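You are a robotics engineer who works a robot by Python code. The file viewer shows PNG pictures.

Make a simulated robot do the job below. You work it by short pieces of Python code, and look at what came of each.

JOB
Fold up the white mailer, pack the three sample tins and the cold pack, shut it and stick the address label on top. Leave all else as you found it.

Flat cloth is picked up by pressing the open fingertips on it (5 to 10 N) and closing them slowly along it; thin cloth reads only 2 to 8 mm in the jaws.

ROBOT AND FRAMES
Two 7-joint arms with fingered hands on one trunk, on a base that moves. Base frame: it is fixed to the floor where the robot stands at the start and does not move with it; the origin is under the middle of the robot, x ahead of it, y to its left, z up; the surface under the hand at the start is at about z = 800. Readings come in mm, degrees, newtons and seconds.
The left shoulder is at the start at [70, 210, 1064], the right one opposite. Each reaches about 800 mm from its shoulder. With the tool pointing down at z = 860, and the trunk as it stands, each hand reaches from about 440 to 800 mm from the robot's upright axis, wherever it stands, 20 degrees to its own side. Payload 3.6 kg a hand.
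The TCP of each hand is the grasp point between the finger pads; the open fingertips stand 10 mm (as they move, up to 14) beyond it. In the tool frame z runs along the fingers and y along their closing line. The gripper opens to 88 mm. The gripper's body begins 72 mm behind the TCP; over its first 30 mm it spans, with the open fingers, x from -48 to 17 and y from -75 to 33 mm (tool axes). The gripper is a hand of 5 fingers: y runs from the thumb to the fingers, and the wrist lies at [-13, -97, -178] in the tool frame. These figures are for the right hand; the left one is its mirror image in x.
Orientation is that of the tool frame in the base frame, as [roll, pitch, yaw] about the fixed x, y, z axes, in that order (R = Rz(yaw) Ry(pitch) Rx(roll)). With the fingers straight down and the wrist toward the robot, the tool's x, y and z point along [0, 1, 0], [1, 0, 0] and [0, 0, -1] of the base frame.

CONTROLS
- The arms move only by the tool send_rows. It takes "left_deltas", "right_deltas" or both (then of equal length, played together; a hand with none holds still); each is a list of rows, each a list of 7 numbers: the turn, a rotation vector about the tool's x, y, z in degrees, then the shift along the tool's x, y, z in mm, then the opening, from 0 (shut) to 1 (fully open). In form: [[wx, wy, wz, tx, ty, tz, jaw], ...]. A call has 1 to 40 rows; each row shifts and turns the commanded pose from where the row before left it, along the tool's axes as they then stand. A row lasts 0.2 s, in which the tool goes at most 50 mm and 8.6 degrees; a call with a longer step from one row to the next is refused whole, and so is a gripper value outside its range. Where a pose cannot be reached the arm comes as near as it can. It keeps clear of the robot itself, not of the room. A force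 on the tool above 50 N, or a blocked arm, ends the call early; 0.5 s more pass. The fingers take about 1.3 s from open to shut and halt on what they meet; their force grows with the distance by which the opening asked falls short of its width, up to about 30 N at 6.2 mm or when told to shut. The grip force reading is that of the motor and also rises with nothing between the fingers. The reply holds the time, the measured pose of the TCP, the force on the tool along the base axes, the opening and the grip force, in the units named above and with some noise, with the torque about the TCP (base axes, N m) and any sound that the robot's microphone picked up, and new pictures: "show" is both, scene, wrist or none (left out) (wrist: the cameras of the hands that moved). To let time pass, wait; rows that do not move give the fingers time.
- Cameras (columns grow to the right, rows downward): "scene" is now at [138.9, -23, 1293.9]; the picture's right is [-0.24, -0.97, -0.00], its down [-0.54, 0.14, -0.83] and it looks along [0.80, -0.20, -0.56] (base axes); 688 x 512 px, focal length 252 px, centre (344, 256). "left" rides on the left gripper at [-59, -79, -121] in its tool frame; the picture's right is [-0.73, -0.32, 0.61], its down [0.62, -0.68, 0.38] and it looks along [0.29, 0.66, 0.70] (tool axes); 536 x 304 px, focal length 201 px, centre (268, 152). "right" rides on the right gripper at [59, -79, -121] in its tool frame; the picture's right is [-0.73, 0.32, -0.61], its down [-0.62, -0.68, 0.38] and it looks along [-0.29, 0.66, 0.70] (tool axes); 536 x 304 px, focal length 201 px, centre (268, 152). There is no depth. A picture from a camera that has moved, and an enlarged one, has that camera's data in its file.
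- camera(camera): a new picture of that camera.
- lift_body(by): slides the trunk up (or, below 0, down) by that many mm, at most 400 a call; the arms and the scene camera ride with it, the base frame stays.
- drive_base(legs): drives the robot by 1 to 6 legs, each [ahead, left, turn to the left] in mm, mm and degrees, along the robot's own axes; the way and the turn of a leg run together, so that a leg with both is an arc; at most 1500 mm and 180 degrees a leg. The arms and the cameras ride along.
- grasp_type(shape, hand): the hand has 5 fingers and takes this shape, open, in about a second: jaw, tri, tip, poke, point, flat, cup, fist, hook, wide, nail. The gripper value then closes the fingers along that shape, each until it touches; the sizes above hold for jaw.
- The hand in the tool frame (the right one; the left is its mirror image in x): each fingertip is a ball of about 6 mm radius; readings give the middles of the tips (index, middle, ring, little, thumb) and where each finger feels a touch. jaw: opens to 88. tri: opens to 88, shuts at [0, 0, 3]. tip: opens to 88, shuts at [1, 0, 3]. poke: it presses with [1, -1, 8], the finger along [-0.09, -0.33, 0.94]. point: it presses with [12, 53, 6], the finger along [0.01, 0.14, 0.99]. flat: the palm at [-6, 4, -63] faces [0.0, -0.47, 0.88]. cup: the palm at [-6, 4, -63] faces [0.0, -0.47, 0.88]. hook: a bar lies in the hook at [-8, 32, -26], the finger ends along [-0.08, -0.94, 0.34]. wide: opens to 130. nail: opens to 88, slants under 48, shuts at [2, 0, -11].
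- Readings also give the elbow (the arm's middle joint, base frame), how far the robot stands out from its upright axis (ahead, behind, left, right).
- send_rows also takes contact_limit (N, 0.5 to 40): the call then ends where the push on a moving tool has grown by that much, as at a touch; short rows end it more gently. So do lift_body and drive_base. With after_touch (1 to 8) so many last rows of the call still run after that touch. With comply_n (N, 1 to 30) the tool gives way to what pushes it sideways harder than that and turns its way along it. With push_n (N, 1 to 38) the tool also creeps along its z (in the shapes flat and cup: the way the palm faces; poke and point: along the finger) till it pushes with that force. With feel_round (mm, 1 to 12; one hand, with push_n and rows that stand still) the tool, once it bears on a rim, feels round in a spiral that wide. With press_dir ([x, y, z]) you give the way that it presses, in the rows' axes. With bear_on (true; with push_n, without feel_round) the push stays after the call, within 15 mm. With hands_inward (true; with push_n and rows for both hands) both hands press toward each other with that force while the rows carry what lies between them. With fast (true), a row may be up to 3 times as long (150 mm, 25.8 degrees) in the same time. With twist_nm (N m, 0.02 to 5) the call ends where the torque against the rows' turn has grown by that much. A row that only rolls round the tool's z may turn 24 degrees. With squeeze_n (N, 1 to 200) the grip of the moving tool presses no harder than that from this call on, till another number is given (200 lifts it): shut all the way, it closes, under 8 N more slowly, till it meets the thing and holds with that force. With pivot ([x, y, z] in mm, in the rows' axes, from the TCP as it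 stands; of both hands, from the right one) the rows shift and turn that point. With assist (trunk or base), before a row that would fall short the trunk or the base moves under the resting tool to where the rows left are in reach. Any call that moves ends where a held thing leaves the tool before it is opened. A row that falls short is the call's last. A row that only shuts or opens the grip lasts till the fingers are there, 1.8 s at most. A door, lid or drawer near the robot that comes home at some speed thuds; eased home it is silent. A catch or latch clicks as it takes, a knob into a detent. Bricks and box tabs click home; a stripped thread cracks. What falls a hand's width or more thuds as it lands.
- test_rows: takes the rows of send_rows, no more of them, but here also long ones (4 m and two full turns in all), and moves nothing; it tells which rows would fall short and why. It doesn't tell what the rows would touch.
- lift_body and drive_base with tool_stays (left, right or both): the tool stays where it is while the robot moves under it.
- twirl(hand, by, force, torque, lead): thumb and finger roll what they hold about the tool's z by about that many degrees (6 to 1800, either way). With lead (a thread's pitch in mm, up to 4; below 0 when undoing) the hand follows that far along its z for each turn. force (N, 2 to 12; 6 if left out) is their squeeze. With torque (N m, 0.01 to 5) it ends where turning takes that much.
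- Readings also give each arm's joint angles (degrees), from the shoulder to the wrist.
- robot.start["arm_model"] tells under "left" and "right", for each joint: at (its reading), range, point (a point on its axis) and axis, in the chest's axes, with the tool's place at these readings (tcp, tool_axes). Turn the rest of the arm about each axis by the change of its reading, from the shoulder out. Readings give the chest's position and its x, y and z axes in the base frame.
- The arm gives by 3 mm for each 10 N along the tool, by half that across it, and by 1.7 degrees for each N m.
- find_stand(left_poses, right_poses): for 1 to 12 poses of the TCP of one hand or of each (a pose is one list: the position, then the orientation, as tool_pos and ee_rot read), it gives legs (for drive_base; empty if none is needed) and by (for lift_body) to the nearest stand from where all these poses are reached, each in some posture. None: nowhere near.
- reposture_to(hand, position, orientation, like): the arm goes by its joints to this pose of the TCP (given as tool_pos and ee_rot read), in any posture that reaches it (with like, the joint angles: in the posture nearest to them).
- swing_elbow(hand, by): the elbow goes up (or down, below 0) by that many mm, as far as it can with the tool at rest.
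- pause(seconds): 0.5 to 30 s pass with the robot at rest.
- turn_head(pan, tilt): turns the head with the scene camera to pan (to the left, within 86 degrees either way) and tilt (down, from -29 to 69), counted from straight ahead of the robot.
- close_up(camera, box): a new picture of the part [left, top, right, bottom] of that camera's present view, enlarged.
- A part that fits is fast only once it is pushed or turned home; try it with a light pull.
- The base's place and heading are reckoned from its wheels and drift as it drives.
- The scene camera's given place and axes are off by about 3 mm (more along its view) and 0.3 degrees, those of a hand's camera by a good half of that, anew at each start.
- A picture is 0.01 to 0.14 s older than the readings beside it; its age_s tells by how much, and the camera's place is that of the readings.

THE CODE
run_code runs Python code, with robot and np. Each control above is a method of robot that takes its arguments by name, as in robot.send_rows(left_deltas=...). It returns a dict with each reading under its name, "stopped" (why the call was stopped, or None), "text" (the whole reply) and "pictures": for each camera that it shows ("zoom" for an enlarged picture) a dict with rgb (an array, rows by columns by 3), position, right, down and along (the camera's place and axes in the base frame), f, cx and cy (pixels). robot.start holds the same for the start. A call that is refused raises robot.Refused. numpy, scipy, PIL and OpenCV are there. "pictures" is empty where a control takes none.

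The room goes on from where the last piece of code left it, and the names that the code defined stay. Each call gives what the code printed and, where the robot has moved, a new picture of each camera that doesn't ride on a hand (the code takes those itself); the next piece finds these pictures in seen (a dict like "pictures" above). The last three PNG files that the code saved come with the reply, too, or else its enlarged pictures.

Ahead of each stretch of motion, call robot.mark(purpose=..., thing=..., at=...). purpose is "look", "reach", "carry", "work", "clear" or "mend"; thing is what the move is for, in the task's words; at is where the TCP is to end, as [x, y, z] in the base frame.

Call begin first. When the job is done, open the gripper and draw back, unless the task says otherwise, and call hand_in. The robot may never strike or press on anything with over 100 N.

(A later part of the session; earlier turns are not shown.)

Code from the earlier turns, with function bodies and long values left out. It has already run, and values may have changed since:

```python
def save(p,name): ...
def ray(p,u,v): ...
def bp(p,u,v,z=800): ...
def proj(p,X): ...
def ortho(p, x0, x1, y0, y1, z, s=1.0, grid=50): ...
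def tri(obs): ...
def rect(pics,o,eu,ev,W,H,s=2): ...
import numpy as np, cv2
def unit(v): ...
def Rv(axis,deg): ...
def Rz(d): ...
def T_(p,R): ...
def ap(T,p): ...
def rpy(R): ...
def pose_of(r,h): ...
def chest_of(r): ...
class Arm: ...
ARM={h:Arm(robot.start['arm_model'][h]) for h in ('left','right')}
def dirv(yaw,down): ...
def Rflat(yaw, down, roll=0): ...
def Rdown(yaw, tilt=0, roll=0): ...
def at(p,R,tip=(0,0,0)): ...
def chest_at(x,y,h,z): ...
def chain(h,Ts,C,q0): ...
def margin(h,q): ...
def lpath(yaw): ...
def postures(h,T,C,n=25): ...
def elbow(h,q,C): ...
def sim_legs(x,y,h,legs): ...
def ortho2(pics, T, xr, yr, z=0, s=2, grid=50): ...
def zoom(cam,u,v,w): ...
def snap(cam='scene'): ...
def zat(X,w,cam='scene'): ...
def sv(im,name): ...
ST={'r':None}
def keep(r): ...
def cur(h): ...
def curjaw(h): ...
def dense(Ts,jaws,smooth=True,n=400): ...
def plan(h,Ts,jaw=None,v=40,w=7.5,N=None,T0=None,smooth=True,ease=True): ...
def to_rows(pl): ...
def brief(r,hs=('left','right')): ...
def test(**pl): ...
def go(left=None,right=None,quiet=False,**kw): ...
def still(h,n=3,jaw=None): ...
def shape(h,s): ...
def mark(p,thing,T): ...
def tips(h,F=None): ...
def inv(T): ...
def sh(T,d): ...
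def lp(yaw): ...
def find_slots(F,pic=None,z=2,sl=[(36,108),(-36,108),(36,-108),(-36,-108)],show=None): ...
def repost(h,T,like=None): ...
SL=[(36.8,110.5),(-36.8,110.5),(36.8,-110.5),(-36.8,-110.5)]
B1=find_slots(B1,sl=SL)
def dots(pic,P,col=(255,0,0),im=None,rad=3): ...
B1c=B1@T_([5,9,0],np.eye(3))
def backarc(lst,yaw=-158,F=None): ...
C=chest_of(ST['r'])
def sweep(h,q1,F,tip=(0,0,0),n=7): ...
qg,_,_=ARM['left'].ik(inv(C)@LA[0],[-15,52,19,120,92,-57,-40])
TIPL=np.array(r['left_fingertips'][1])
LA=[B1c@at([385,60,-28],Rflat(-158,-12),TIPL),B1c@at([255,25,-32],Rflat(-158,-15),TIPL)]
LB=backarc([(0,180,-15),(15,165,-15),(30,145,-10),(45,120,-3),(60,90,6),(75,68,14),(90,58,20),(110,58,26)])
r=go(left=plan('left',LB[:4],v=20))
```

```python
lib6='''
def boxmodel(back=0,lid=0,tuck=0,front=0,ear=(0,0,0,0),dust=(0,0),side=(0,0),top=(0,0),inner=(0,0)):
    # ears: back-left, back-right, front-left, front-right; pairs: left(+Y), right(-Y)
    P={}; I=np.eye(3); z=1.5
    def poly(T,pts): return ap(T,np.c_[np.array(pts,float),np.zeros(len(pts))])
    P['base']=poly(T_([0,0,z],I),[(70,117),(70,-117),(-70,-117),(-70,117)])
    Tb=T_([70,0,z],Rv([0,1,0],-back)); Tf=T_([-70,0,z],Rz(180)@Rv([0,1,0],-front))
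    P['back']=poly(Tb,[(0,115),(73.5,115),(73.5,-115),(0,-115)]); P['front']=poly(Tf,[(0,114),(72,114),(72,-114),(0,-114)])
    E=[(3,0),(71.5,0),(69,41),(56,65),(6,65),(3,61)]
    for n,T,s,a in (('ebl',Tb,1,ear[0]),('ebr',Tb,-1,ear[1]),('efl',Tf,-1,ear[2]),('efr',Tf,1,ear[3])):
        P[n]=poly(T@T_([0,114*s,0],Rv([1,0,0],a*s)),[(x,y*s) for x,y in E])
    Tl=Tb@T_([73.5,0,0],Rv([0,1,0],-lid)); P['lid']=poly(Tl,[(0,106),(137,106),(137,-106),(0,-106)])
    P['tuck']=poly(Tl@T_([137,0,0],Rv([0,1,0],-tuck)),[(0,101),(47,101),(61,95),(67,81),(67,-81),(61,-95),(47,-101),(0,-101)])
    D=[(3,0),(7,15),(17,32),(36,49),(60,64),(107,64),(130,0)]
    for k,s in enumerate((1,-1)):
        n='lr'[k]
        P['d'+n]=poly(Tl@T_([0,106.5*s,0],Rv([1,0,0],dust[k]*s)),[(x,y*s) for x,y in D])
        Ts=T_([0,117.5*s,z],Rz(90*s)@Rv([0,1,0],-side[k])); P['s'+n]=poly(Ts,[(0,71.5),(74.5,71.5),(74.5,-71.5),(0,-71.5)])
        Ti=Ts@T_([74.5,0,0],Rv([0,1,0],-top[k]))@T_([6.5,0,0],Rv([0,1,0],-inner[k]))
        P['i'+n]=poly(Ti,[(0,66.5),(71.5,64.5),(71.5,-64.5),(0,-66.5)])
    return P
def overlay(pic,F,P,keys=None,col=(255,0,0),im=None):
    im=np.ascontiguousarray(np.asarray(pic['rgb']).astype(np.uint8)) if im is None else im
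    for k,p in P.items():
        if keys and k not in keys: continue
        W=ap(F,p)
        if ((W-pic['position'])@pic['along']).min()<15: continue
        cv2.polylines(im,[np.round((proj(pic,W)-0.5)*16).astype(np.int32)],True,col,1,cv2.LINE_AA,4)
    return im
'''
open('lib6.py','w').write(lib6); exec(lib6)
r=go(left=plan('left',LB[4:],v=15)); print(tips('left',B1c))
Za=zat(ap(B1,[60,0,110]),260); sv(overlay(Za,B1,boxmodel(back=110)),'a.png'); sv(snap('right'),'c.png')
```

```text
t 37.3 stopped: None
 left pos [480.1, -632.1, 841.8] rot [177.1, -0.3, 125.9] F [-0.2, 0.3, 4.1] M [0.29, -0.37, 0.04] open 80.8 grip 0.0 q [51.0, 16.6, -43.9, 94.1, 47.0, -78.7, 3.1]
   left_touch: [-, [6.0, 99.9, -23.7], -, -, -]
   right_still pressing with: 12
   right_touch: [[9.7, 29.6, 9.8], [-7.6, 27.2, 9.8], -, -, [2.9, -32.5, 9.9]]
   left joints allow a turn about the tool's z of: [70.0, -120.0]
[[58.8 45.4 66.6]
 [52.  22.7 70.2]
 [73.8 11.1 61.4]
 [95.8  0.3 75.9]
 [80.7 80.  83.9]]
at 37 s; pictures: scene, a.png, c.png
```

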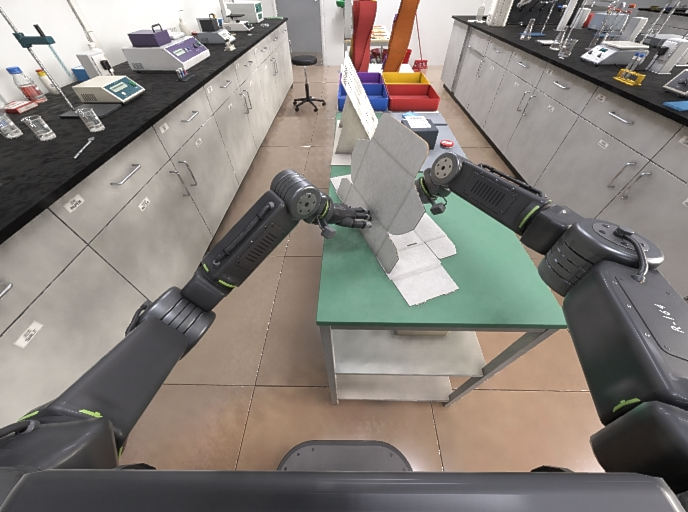

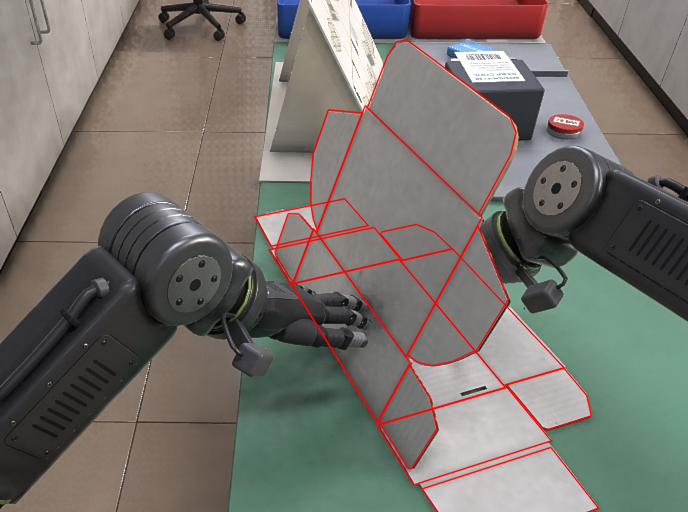

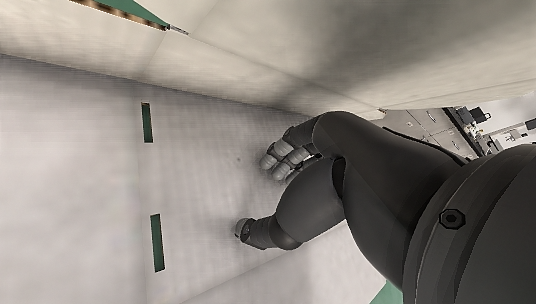

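```python
r=go(left=plan('left',[B1c@at([80,25,68],Rflat(-158,22),TIPL),B1c@at([115,25,58],Rflat(-158,18),TIPL)],v=18)); print(tips('left',B1c))
Za=zat(ap(B1,[60,0,110]),260); im=None
for a,c in ((70,(0,0,255)),(80,(0,200,0)),(90,(255,0,0))): im=overlay(Za,B1,boxmodel(back=a),['back','lid','tuck','dl'],c,im)
sv(im,'a.png'); sv(Za,'b.png')
```

```text
t 38.9 stopped: None
 left pos [423.9, -643.9, 829.5] rot [169.0, 0.1, 125.9] F [-6.2, -2.9, 8.1] M [0.58, -0.81, 0.14] open 80.8 grip 0.1 q [45.4, 32.3, -45.3, 105.4, 53.3, -64.6, 4.0]
   left_touch: [[-12.9, 85.3, -17.7], [5.5, 94.3, -14.8], -, -, -]
   right_still pressing with: 12
   right_touch: [[7.5, 29.6, 10.3], [-6.8, 26.5, 10.1], -, -, [2.9, -31.8, 10.3]]
   left joints allow a turn about the tool's z of: [100.0, -40.0]
[[120.6  44.5  63.5]
 [119.   23.3  60.7]
 [133.   10.4  62.1]
 [158.3   0.1  71.5]
 [144.2  80.1  77.8]]
at 39 s; pictures: scene, a.png, b.png
```

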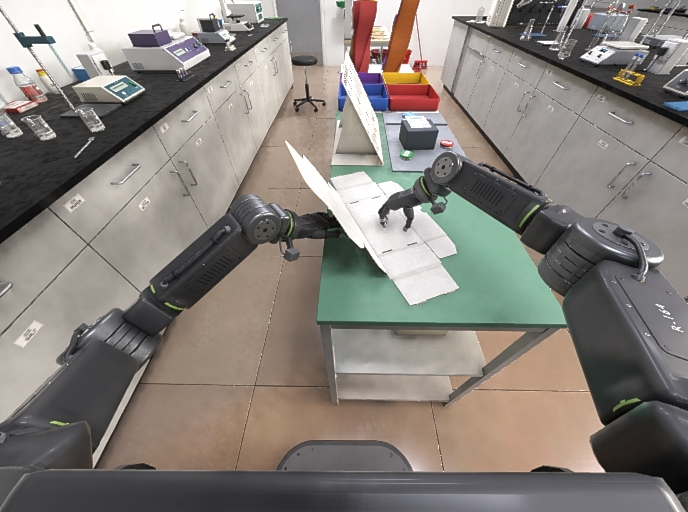

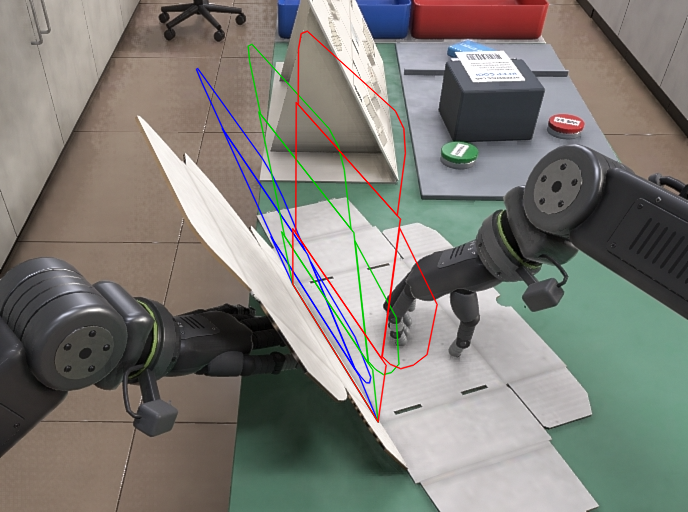

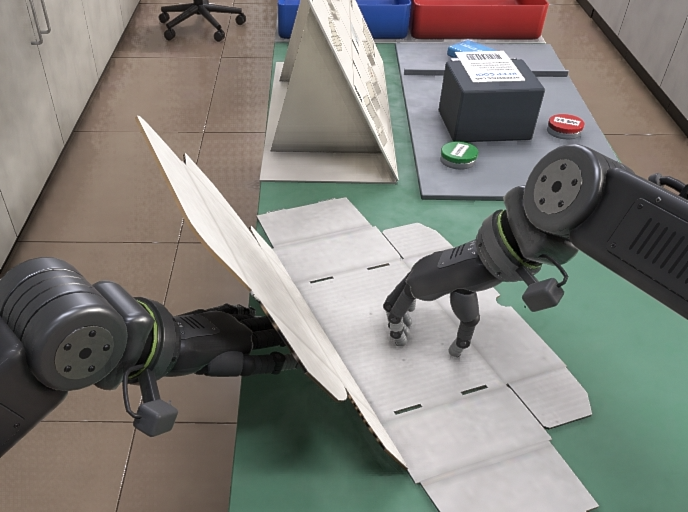

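```python
def dB(F,d): return F[:3,:3]@np.asarray(d,float)
def wrows(h,ds,jaw=None):
    R=cur(h)[:3,:3]; return [[0,0,0]+[float(x) for x in R.T@np.asarray(d,float)]+[curjaw(h) if jaw is None else jaw] for d in ds]
mark('clear','white mailer',sh(cur('left'),dB(B1,[8,0,8])))
r=go(left=wrows('left',[dB(B1,[2.9,0,4.1])]*2+[[0,0,0]]*3)); print(tips('left',B1c))
Za=zat(ap(B1,[60,0,110]),260); im=None
for a,c in ((50,(0,0,255)),(60,(0,200,0))): im=overlay(Za,B1,boxmodel(back=a),['back','lid','tuck','dl','ebl'],c,im)
sv(im,'a.png'); sv(zat(tips('left')[1],200,'left'),'b.png')
```

```text
t 40.6 stopped: None
 left pos [421.6, -645.3, 832.1] rot [170.8, 0.3, 125.5] F [-0.4, 0.6, -0.4] M [0.0, -0.01, 0.01] open 0.1 grip 0.1 q [46.4, 32.6, -45.3, 105.6, 54.5, -67.0, 4.1]
   left_mean force: [-0.59, -0.25, -0.6]
   left_touch: [[-13.5, 88.3, -19.7], -, -, -, -]
   right_mean force: [1.21, -0.87, 12.75]
   right_still pressing with: 12
   right_touch: [[8.3, 31.5, 10.2], [-6.7, 28.2, 10.4], -, -, [2.8, -32.0, 9.4]]
   left joints allow a turn about the tool's z of: [100.0, -160.0]
[[121.4  45.1  66.2]
 [119.2  24.8  61.6]
 [135.5  11.6  59.3]
 [159.3   0.5  72.2]
 [145.5  80.5  79.2]]
at 41 s; pictures: scene, a.png, b.png
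```

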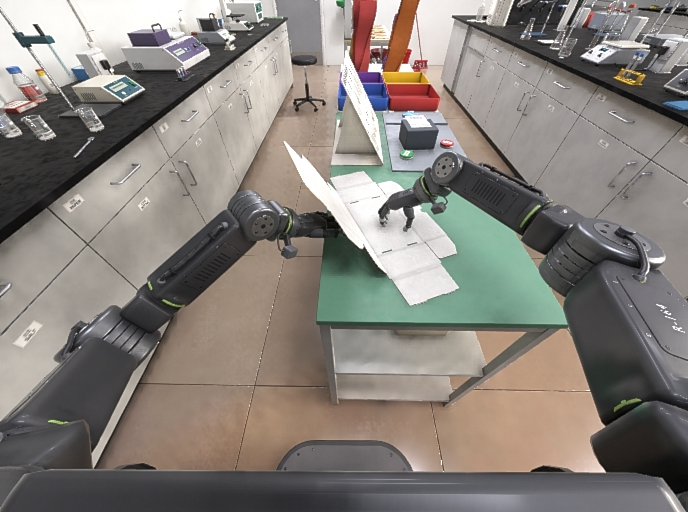

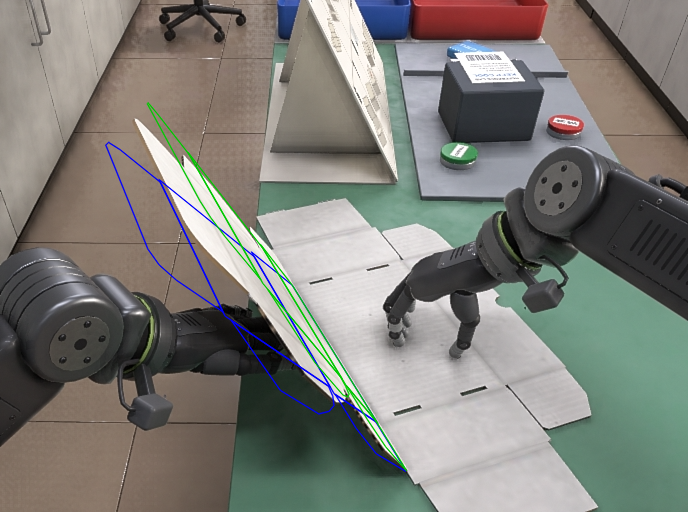

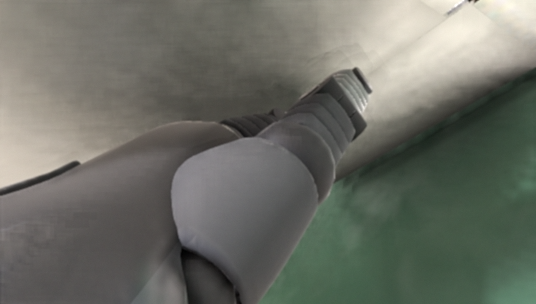

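```python
Tn=backarc([(42,100,8),(25,125,-2)]); mark('clear','white mailer',Tn[-1])
r=go(left=plan('left',Tn,v=15),quiet=True); r=keep(robot.pause(seconds=1)); brief(r,('left',)); print(tips('left',B1c))
Za=zat(ap(B1,[100,0,90]),260); im=None
for a,c in ((30,(0,0,255)),(40,(0,200,0)),(50,(255,0,0))): im=overlay(Za,B1,boxmodel(back=a),['back','lid','tuck','dl','ebl'],c,im)
sv(im,'a.png'); sv(snap('left'),'b.png')
```

```text
t 43.6 stopped: None
 left pos [370.2, -649.5, 790.8] rot [149.7, 0.1, 125.8] F [0.2, 0.4, -0.4] M [0.03, 0.01, 0.01] open 0.1 grip 0.0 q [25.6, 45.4, -38.2, 109.4, 62.7, -32.2, -12.2]
   left_mean force: [0.21, -0.02, -0.21]
   right_mean force: [1.0, -0.63, 12.52]
   right_still pressing with: 12
   right_touch: [[9.7, 29.0, 10.3], [-7.5, 27.8, 10.1], -, -, [2.7, -31.5, 10.6]]
[[187.6  43.1  47.8]
 [185.4  22.3  49.1]
 [200.6   9.   45.9]
 [227.5  -0.9  48.9]
 [214.5  79.5  49.2]]
at 44 s; pictures: scene, a.png, b.png
```

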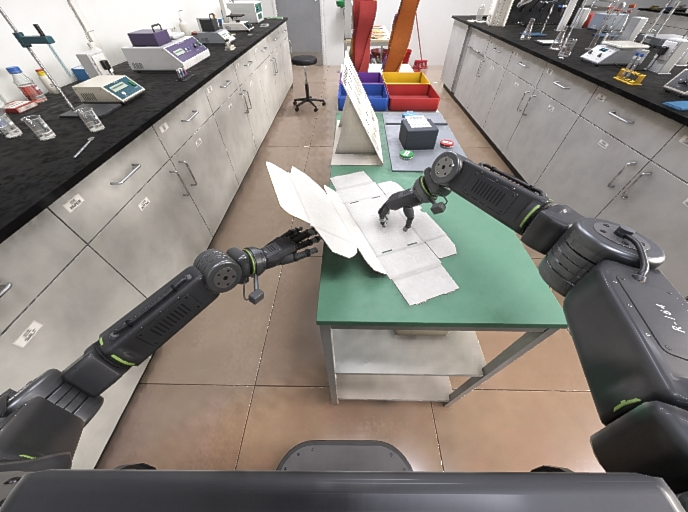

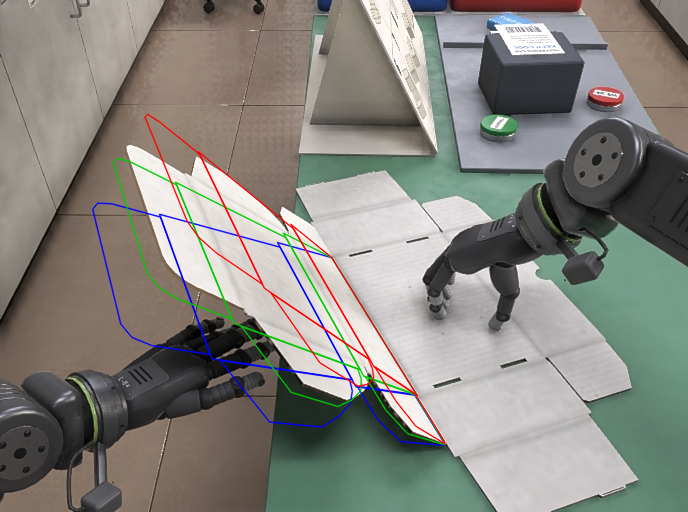

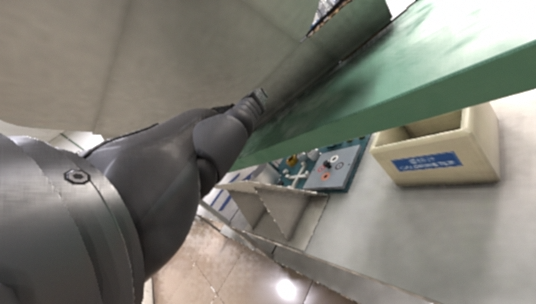

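```python
Zb=zat(ap(B1,[160,0,90]),170)
r=keep(robot.pause(seconds=5)); brief(r,('left',))
Zc=zat(ap(B1,[160,0,90]),170)
sv(overlay(Zb,B1,boxmodel(back=43),['back','lid','tuck','dl','ebl']),'a.png'); sv(overlay(Zc,B1,boxmodel(back=43),['back','lid','tuck','dl','ebl']),'b.png')
```

```text
t 48.6 stopped: None
 left pos [369.7, -649.3, 790.6] rot [149.7, 0.1, 125.8] F [0.0, 0.6, 0.0] M [-0.01, 0.02, 0.02] open 0.1 grip 0.0 q [25.5, 45.4, -38.2, 109.4, 62.7, -32.2, -12.1]
   left_mean force: [-0.07, 0.0, 0.02]
   right_mean force: [0.54, -0.35, 12.56]
   right_still pressing with: 12
   right_touch: [[8.4, 29.8, 10.2], [-7.4, 26.1, 10.2], -, -, [2.8, -32.2, 10.5]]
at 49 s; pictures: scene, a.png, b.png
```

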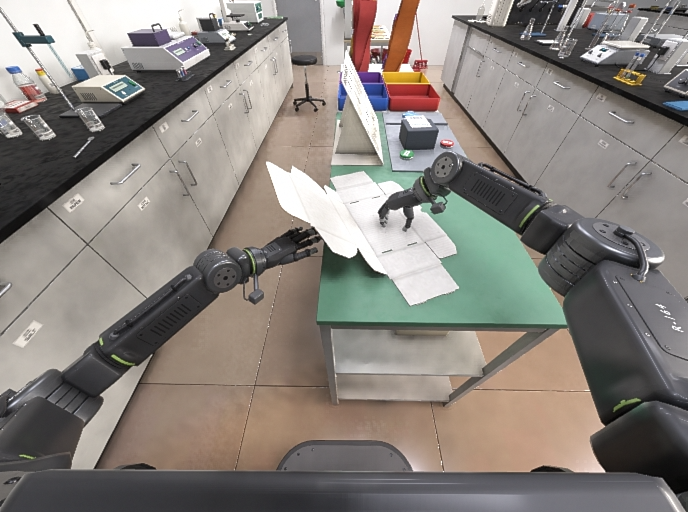

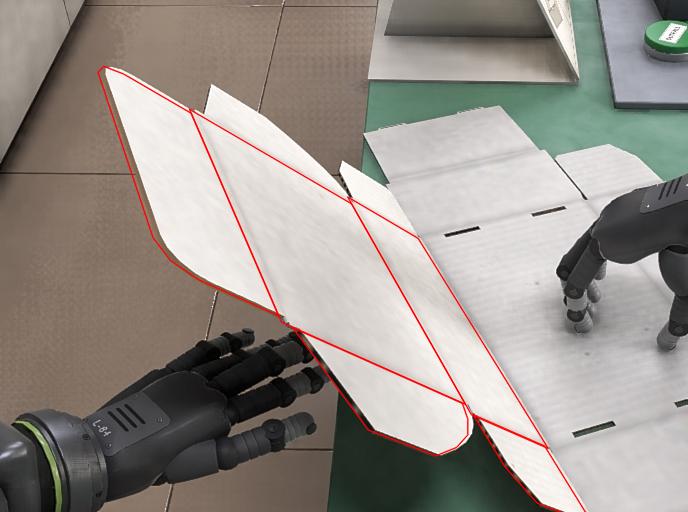

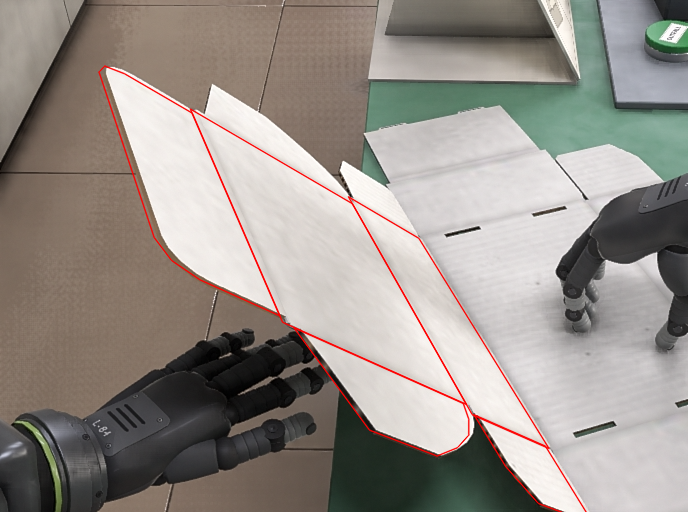

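```python
def arc2(lst,F=B1c,Y=65):
    Ts=[]
    for ang,rr,dn,yaw in lst:
        a=np.radians(ang); Ts.append(F@at([70+rr*np.cos(a)+8*np.sin(a),Y,2+rr*np.sin(a)-8*np.cos(a)],Rflat(yaw,dn),TIPL))
    return Ts
LC=arc2([(40,108,0,-158),(60,108,5,-155),(80,106,12,-150),(100,104,20,-145),(120,102,28,-140),(135,101,33,-138),(150,100,38,-136)])
RH=[B1c@at([-17,60,30],Rdown(-40)),B1c@at([-8,200,34],Rdown(-25)),B1c@at([-5,228,18],Rdown(-22))]
test(right=plan('right',RH,[0.5,0.75,0.8])); test(left=plan('left',LC,v=20))
C=chest_of(ST['r']); print(chain('left',LC,C,ST['r']['left_joint angles'])[-1])
```

```text
every row is in reach
right fingertips at the last pose, as now bent (base frame): [[630.0, -756.0, 809.0], [632.0, -743.0, 809.0], [632.0, -728.0, 812.0], [632.0, -716.0, 822.0], [686.0, -759.0, 809.0]]
every row is in reach
left fingertips at the last pose, as now bent (base frame): [[634.0, -616.0, 863.0], [623.0, -599.0, 858.0], [603.0, -596.0, 861.0], [580.0, -598.0, 878.0], [640.0, -653.0, 888.0]]
(array([  98.3,    3.1, -103.6,   79.4,   77.9,  -62.3,   56.7]), np.float64(0.00268969218718334), np.float64(0.001138345058465299))
at 49 s; pictures: scene
```

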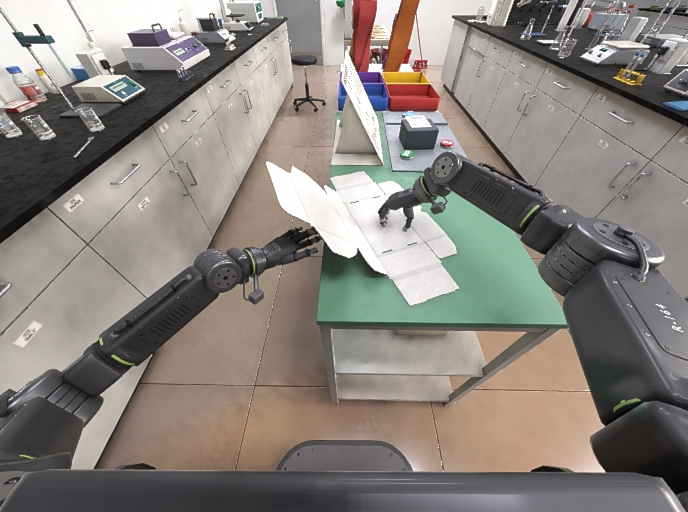

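```python
RH=[B1c@at([-17,52,32],Rdown(-41)),B1c@at([-8,200,38],Rdown(-25)),B1c@at([-5,228,21],Rdown(-22))]
mark('reach','white mailer',RH[-1])
r=go(right=plan('right',RH,[0.5,0.75,0.8],v=35))
r=go(right=still('right',5),push_n=18,bear_on=True); print(tips('right',B1c))
if r['right_force'][2]>10:
    mark('work','white mailer',LC[-1])
    r=go(left=plan('left',LC,v=18)); r=keep(robot.pause(seconds=2)); brief(r,('left',)); print(tips('left',B1c))
Za=zat(ap(B1,[0,0,60]),260); sv(overlay(Za,B1,boxmodel(back=150),['back','lid','tuck','dl','ebl','sr','ir']),'a.png'); sv(snap('right'),'c.png')
```

```text
t 50.6 stopped: None
 right pos [656.2, -756.8, 817.4] rot [-179.7, -0.3, -98.3] F [0.0, 1.2, -0.9] M [0.02, -0.01, -0.01] open 71.8 grip 0.1 q [73.2, 60.8, -81.1, 104.2, 109.5, -62.1, -53.6]
   right joints allow a turn about the tool's z of: [200.0, -70.0]
t 52.2 stopped: None
 right pos [655.8, -756.6, 811.4] rot [179.6, 0.1, -98.2] F [1.5, 0.1, 18.2] M [0.15, 0.41, -0.01] open 71.0 grip 0.0 q [72.0, 60.7, -80.9, 103.6, 109.7, -61.0, -54.9]
   left_mean force: [0.02, -0.2, 0.07]
   right_mean force: [0.45, -0.07, 13.31]
   right_still pressing with: 18
   right_touch: [-, [-7.7, 40.9, 8.2], -, -, [2.0, -47.4, 7.8]]
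   right joints allow a turn about the tool's z of: [200.0, -80.0]
[[ 34.2 217.2   8.5]
 [ 28.3 204.8   9.2]
 [ 24.7 191.1  12. ]
 [ 19.6 181.2  23.7]
 [-44.8 243.5   8.3]]
t 56.0 stopped: None
 left pos [584.2, -675.7, 861.2] rot [-171.4, -0.3, 148.4] F [-3.4, -2.3, 6.0] M [0.5, -0.26, 0.24] open 0.1 grip 0.0 q [81.3, 4.6, -81.3, 81.3, 58.0, -78.8, 51.6]
   left_touch: [[-11.4, 83.1, -17.4], [9.2, 93.9, -14.9], -, -, -]
   right_still pressing with: 18
   right_touch: [-, [-8.2, 43.0, 9.9], -, -, [3.3, -46.6, 7.6]]
   left joints allow a turn about the tool's z of: [80.0, -50.0]
t 58.1 stopped: None
 left pos [583.9, -674.7, 859.0] rot [-171.1, -0.2, 148.6] F [-2.2, 1.1, 4.6] M [0.37, -0.18, 0.24] open 80.4 grip 0.0 q [81.3, 4.5, -81.3, 81.1, 58.1, -78.9, 51.6]
   left_mean force: [-3.33, -0.38, 4.35]
   left_touch: [-, [5.7, 93.6, -15.7], -, -, -]
   right_mean force: [2.82, 1.08, 17.59]
   right_still pressing with: 18
   right_touch: [-, [-8.1, 43.2, 9.5], -, -, [1.8, -46.6, 8.1]]
[[-19.7  80.9  66.8]
 [-14.5  62.1  62.3]
 [  6.9  55.8  64. ]
 [ 29.5  52.2  79.8]
 [-16.6 118.5  91. ]]
at 58 s; pictures: scene, a.png, c.png
```

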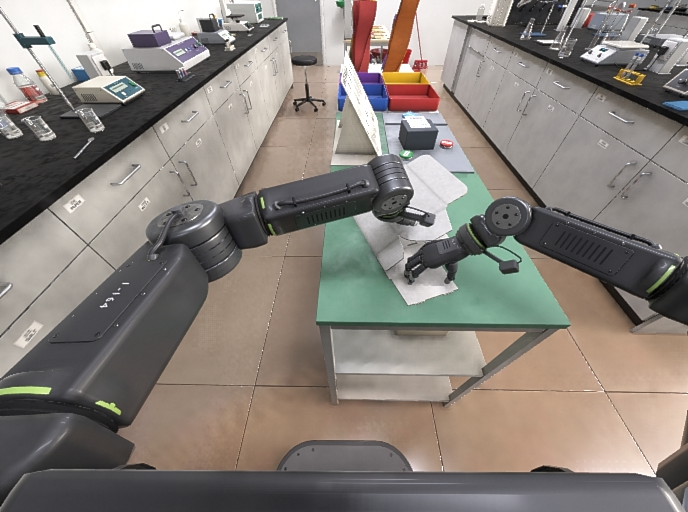

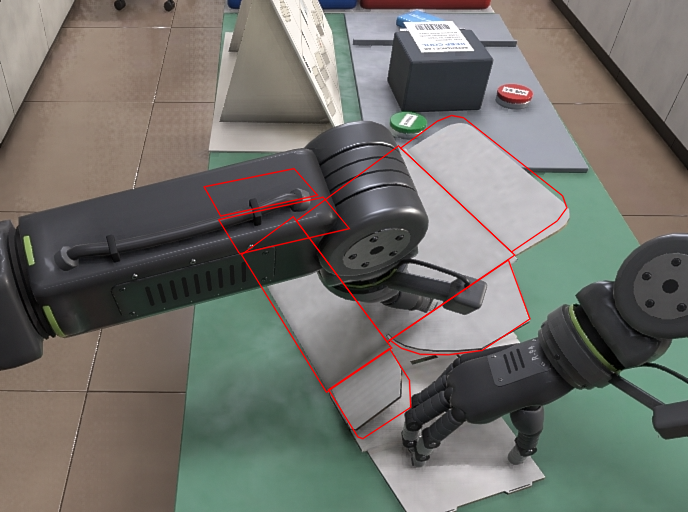

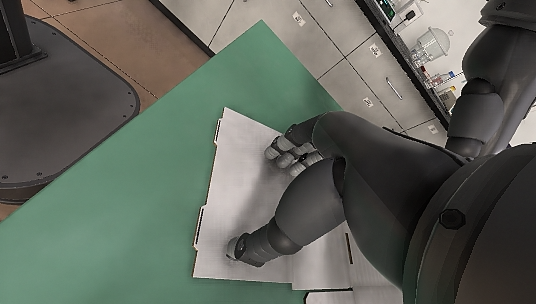

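```python
mark('clear','white mailer',LC[1])
for Ts,ang in ((LC[5:3:-1],120),([LC[3]],100),([LC[2]],80),([LC[1]],60)):
    r=go(left=to_rows(plan('left',Ts,v=18))+still('left',5),quiet=True)
    F=B1[:3,:3].T@np.array(r['left_mean force']); a=np.radians(ang)
    print(ang,'F',F,'normal %.2f radial %.2f'%(F@[np.sin(a),0,-np.cos(a)],F@[np.cos(a),0,np.sin(a)]),r['left_torque'],r.get('left_touch'),tips('left',B1c)[1])
    if not r.get('left_touch'): break
Za=zat(ap(B1,[80,0,110]),260); im=None
for a,c in ((60,(0,0,255)),(70,(0,200,0)),(80,(255,0,0))): im=overlay(Za,B1,boxmodel(back=a),['back','lid','tuck','dl','ebl'],c,im)
sv(im,'a.png'); sv(Za,'b.png')
```

```text
120 F [0.4 0.1 0.5] normal 0.62 radial 0.25 [-0.01, -0.06, 0.05] [[-13.1, 88.2, -21.0], None, None, None, None] [27.5 66.2 92.4]
100 F [0.7 0.2 0.1] normal 0.67 radial 0.00 [0.04, -0.06, -0.01] [[-12.9, 87.4, -18.3], None, None, None, None] [ 59.9  69.6 101.7]
80 F [ 0.3 -0.  -0.1] normal 0.34 radial -0.01 [0.02, 0.01, -0.01] [[-13.8, 87.7, -21.0], None, None, None, None] [ 96.1  64.8 103.3]
60 F [0.2 0.1 0.1] normal 0.10 radial 0.16 [0.02, 0.0, 0.01] None [130.6  63.6  93.8]
at 68 s; pictures: scene, a.png, b.png
```

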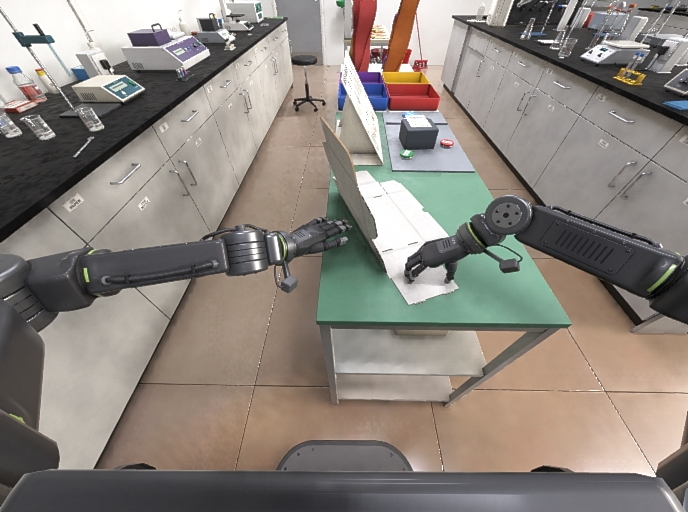

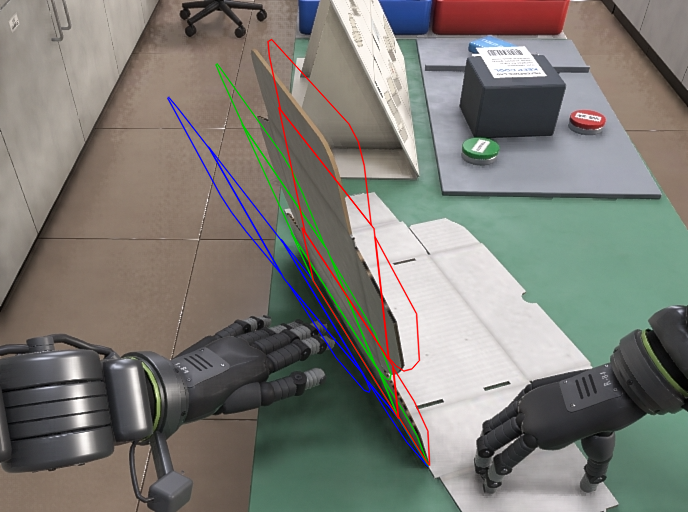

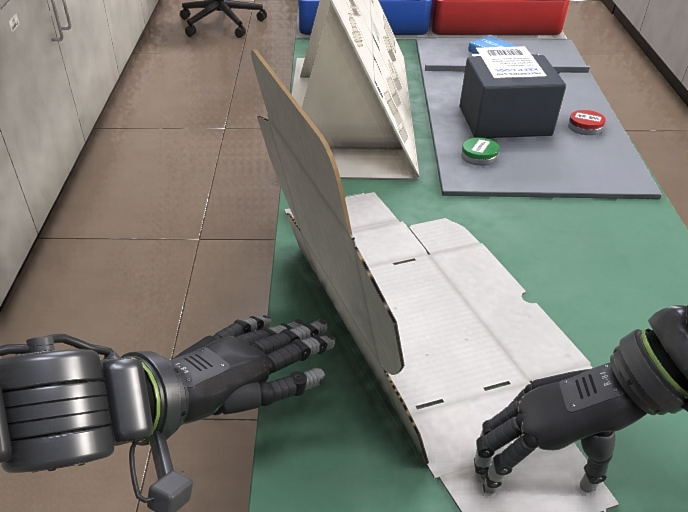

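```python
Za=zat(ap(B1,[90,0,120]),200)
sv(overlay(Za,B1,boxmodel(back=63,lid=18),['back','lid','tuck','dl','ebl','ebr','dr','sr','ir','front']),'a.png'); sv(Za,'b.png')
sv(snap('left'),'c.png')
```

```text
at 68 s; pictures: a.png, b.png, c.png
```

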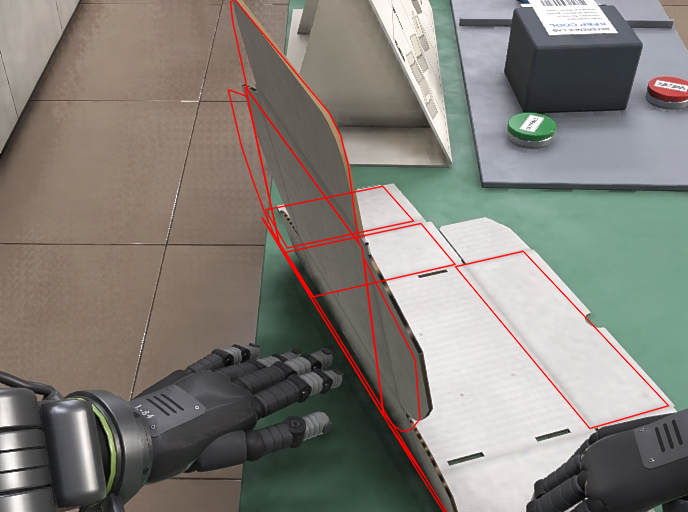

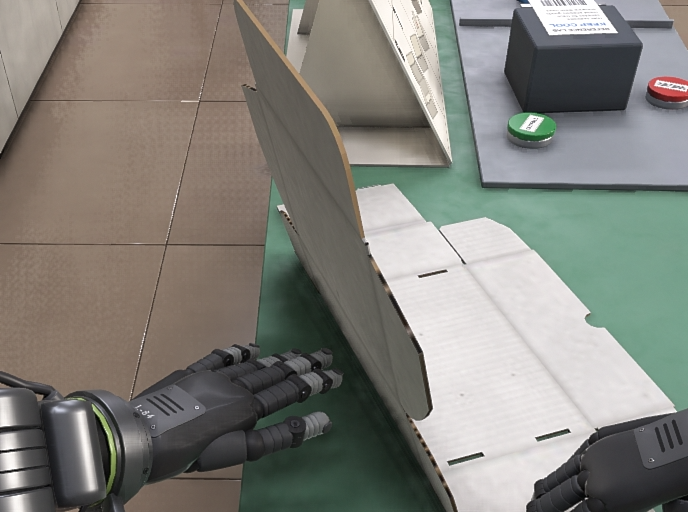

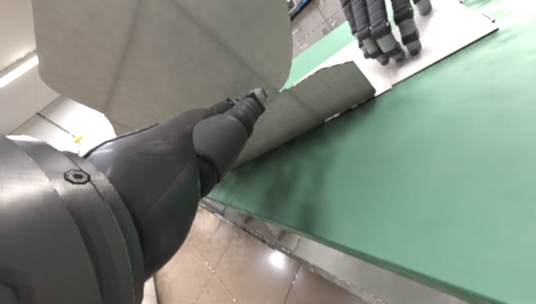

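```python
import os; print(sorted(os.listdir('.'))[-40:])
Zf=zat(ap(B1,[0,0,0]),160)
B2=find_slots(B1,Zf,sl=SL)
Zq=zat(ap(B1,[95,130,70]),115)
im=None
for a,l,c in ((66,14,(0,0,255)),(72,5,(255,0,0))): im=overlay(Zq,B2,boxmodel(back=a,lid=l),['back','lid','tuck','dl','ebl','sl'],c,im)
sv(cv2.resize(im,None,fx=1.5,fy=1.5,interpolation=cv2.INTER_CUBIC),'a.png')
Zq2=zat(ap(B1,[95,-130,140]),115); im=None
for a,l,c in ((66,14,(0,0,255)),(72,5,(255,0,0))): im=overlay(Zq2,B2,boxmodel(back=a,lid=l),['back','lid','tuck','dr','ebr','sr'],c,im)
sv(cv2.resize(im,None,fx=1.5,fy=1.5,interpolation=cv2.INTER_CUBIC),'b.png')
sv(zoom('left',330,80,130),'c.png')
```

```text
['.link', '.mark', '.new', '.shown', 'a.png', 'b.png', 'c.png', 'lib.py', 'lib2.py', 'lib3.py', 'lib4.py', 'lib5.py', 'lib6.py', 'now.json', 'pics', 'printed.txt']
slots 3 [-5.6 -1. ] -1.42 scale 1.0031
at 68 s; pictures: a.png, b.png, c.png
```

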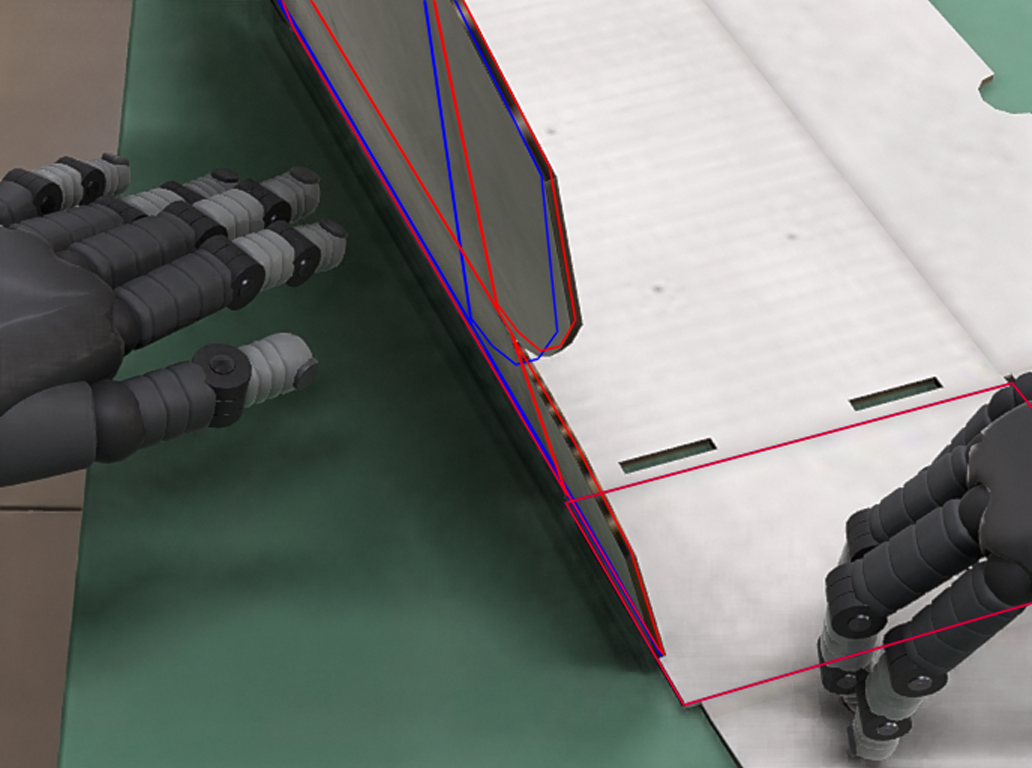

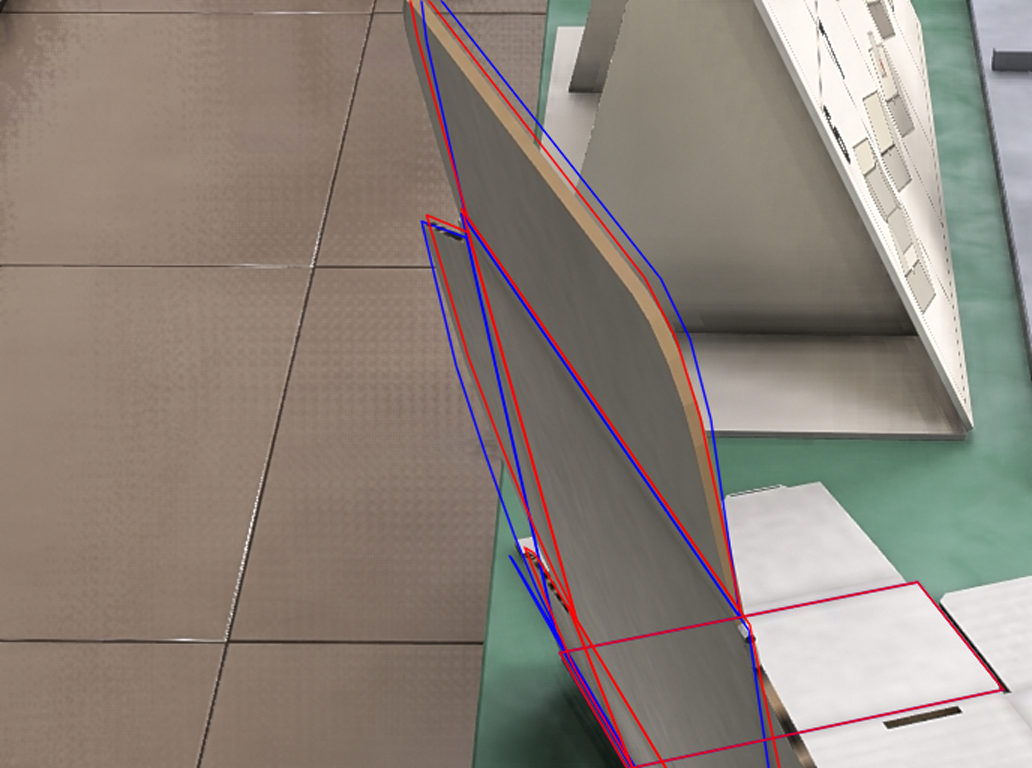

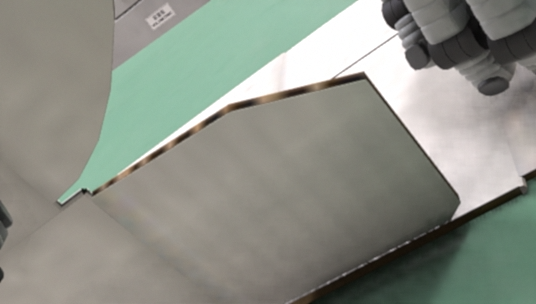

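```python
p=snap()
Zk=zoom('scene',520,290,160); sv(Zk,'a.png')
Zm=zoom('scene',440,160,160); sv(Zm,'b.png')
print(bp(p,317,321,800),bp(p,570,325,800),bp(p,470,172,800),bp(p,330,170,800))
print(B2[:3,3],rpy(B2[:3,:3]),ST['r']['robot x, y, heading'])
```

```text
[ 403.5 -814.3  800. ] [ 910.1 -883.9  800. ] [ 975.8 -296.5  800. ] [ 478.9 -223.2  800. ]
[ 603.7 -523.9  800. ] [   0.     0.  -167.6] [416.1, -1192.1, 83.2]
at 68 s; pictures: a.png, b.png
```

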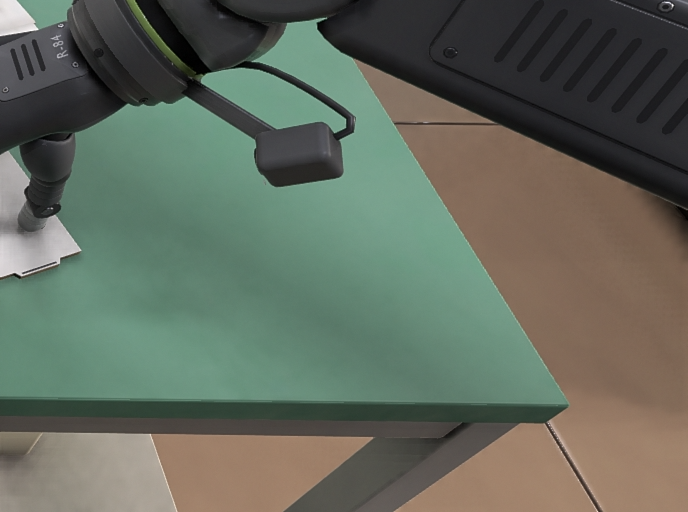

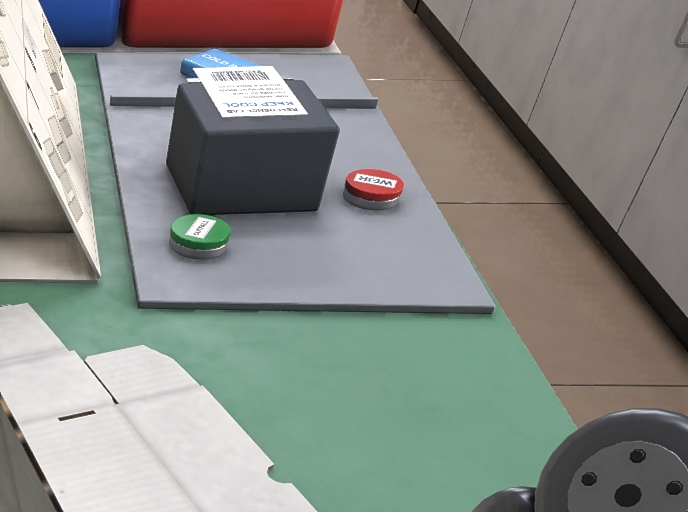

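```python
K=bp(Zk,568,405,800); e1=unit(bp(Zk,0,396,800)-K); e2=unit(bp(Zk,357,62,800)-K); print(K,np.degrees(np.arctan2(e1[1],e1[0])),np.degrees(np.arctan2(e2[1],e2[0])))
# K frame: X from the working (far) edge across the table, Y toward the free end
KF=T_(K,Rz((np.degrees(np.arctan2(e1[1],e1[0]))+np.degrees(np.arctan2(e2[1],e2[0]))+90)/2))
print('mat',ap(inv(KF),bp(Zm,139,307,800)),ap(inv(KF),bp(Zm,494,313,800)),'box',ap(inv(KF),B2[:3,3]),rpy((inv(KF)@B2)[:3,:3]))
off=T_(dB(B1,[5,9,0]),np.eye(3))
B2c=off@B2; B3=KF@T_([62,-205,0],np.eye(3)); B3c=off@B3
Hrel=at([-8,20,11.5],Rdown(-55))
RH=[sh(cur('right'),[0,0,22]),B2c@at([-8,60,40],Rdown(-50)),sh(B2c@Hrel,[0,0,9])]
mid=[B2c@Hrel,B3c@Hrel]
test(right=plan('right',RH+mid,[0.8,0.75,0.75,0.75,0.75]))
RB=chest_of(ST['r']); RB=T_([RB[0,3],RB[1,3],0],Rz(ST['r']['robot x, y, heading'][2]))
Lpark=RB@at([470,210,1010],Rdown(-35))
test(left=plan('left',[sh(cur('left'),dB(B1,[40,40,40])),Lpark]))
print(ap(inv(B1),Lpark[:3,3]), ap(inv(RB),cur('left')[:3,3]))
```

```text
[ 915.7 -882.7  800. ] 172.17452732156997 81.1805485670029
mat [ 303.1 -586.     0. ] [   9.5 -584.1    0. ] box [ 360.6 -309.9    0. ] [ 0.   0.  20.7]
every row is in reach
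right fingertips at the last pose, as now bent (base frame): [[865.0, -668.0, 803.0], [877.0, -662.0, 803.0], [889.0, -654.0, 806.0], [900.0, -650.0, 818.0], [907.0, -740.0, 805.0]]
every row is in reach
left fingertips at the last pose, as now bent (base frame): [[322.0, -646.0, 1031.0], [314.0, -626.0, 1027.0], [293.0, -623.0, 1026.0], [268.0, -622.0, 1041.0], [317.0, -687.0, 1049.0]]
[369.8  88.3 210. ] [506.   43.2 843. ]
at 68 s; pictures: scene
```

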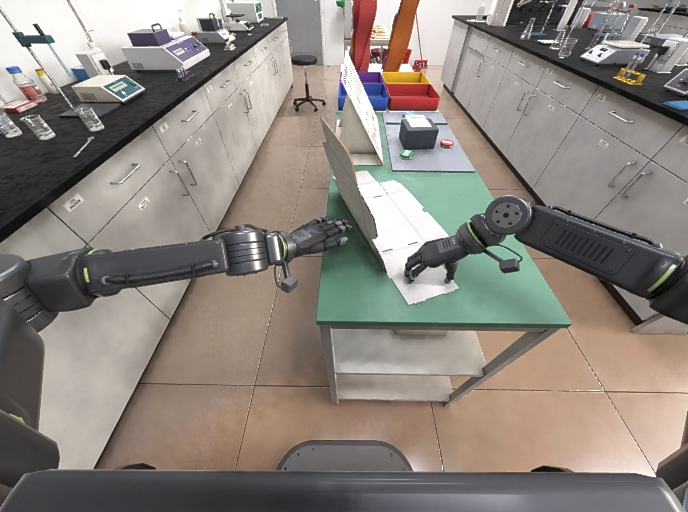

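```python
B3=KF@T_([74,-205,0],np.eye(3)); B3c=off@B3
mark('reach','white mailer',B2c@Hrel)
RH[-1]=sh(B2c@Hrel,[0,0,12])
r=go(right=plan('right',RH,[0.8,0.75,0.75],v=35),left=plan('left',[sh(cur('left'),dB(B1,[40,40,40])),Lpark]))
r=go(right=still('right',4),push_n=8); print(tips('right',B2c),r.get('right_touch'))
if r['right_force'][2]>4:
    T0=cur('right'); T1=B3c@inv(B2c)@T0; mark('carry','white mailer',T1)
    r=go(right=plan('right',[T1],v=25,w=4),push_n=8)
p=snap(); sv(overlay(zat(ap(B3,[0,0,40]),300),B3,boxmodel(back=72,lid=3)),'a.png')
```

```text
t 70.1 stopped: None
 left pos [259.6, -700.1, 1009.0] rot [179.8, 0.2, 137.9] F [0.9, -0.1, 0.0] M [0.02, 0.05, -0.03] open 80.6 grip 0.0 q [109.4, 67.8, -87.8, 118.3, 95.3, -68.4, 18.1]
 right pos [612.6, -552.7, 813.0] rot [-178.8, -0.3, -132.5] F [0.3, 0.7, 0.6] M [0.0, 0.01, -0.04] open 68.0 grip 0.0 q [80.1, 28.8, -83.9, 60.5, 98.1, -54.4, -28.5]
   right_touch: [-, [-7.9, 38.9, 10.3], -, -, -]
   left joints allow a turn about the tool's z of: [70.0, -110.0]
   right joints allow a turn about the tool's z of: [130.0, -30.0]
t 71.4 stopped: None
 right pos [611.4, -553.6, 812.6] rot [-179.6, 0.4, -132.4] F [-0.9, -2.5, 7.5] M [0.23, 0.21, 0.05] open 67.6 grip 0.0 q [79.6, 29.0, -83.5, 60.6, 97.9, -53.5, -29.1]
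   left_mean force: [-0.15, -0.03, 0.16]
   right_mean force: [-0.29, -1.14, 5.86]
   right_touch: [-, [-6.4, 38.2, 9.5], -, -, -]
   right joints allow a turn about the tool's z of: [130.0, -30.0]
[[ 20.2  -7.4   9.2]
 [  8.1 -14.6   9.5]
 [ -1.5 -23.2  12.9]
 [-13.1 -29.   24. ]
 [-29.1  54.3  10.1]] [None, [-6.4, 38.2, 9.5], None, None, None]
t 74.6 stopped: None
 right pos [873.2, -701.4, 813.1] rot [-179.4, 0.3, -152.9] F [-2.2, 0.9, 5.8] M [0.21, 0.08, 0.06] open 68.0 grip 0.0 q [69.8, 73.4, -76.7, 86.5, 100.4, -50.0, -27.7]
   right_touch: [-, [-7.8, 39.8, 9.7], -, -, -]
   right joints allow a turn about the tool's z of: [80.0, -50.0]
at 75 s; pictures: scene, a.png
```

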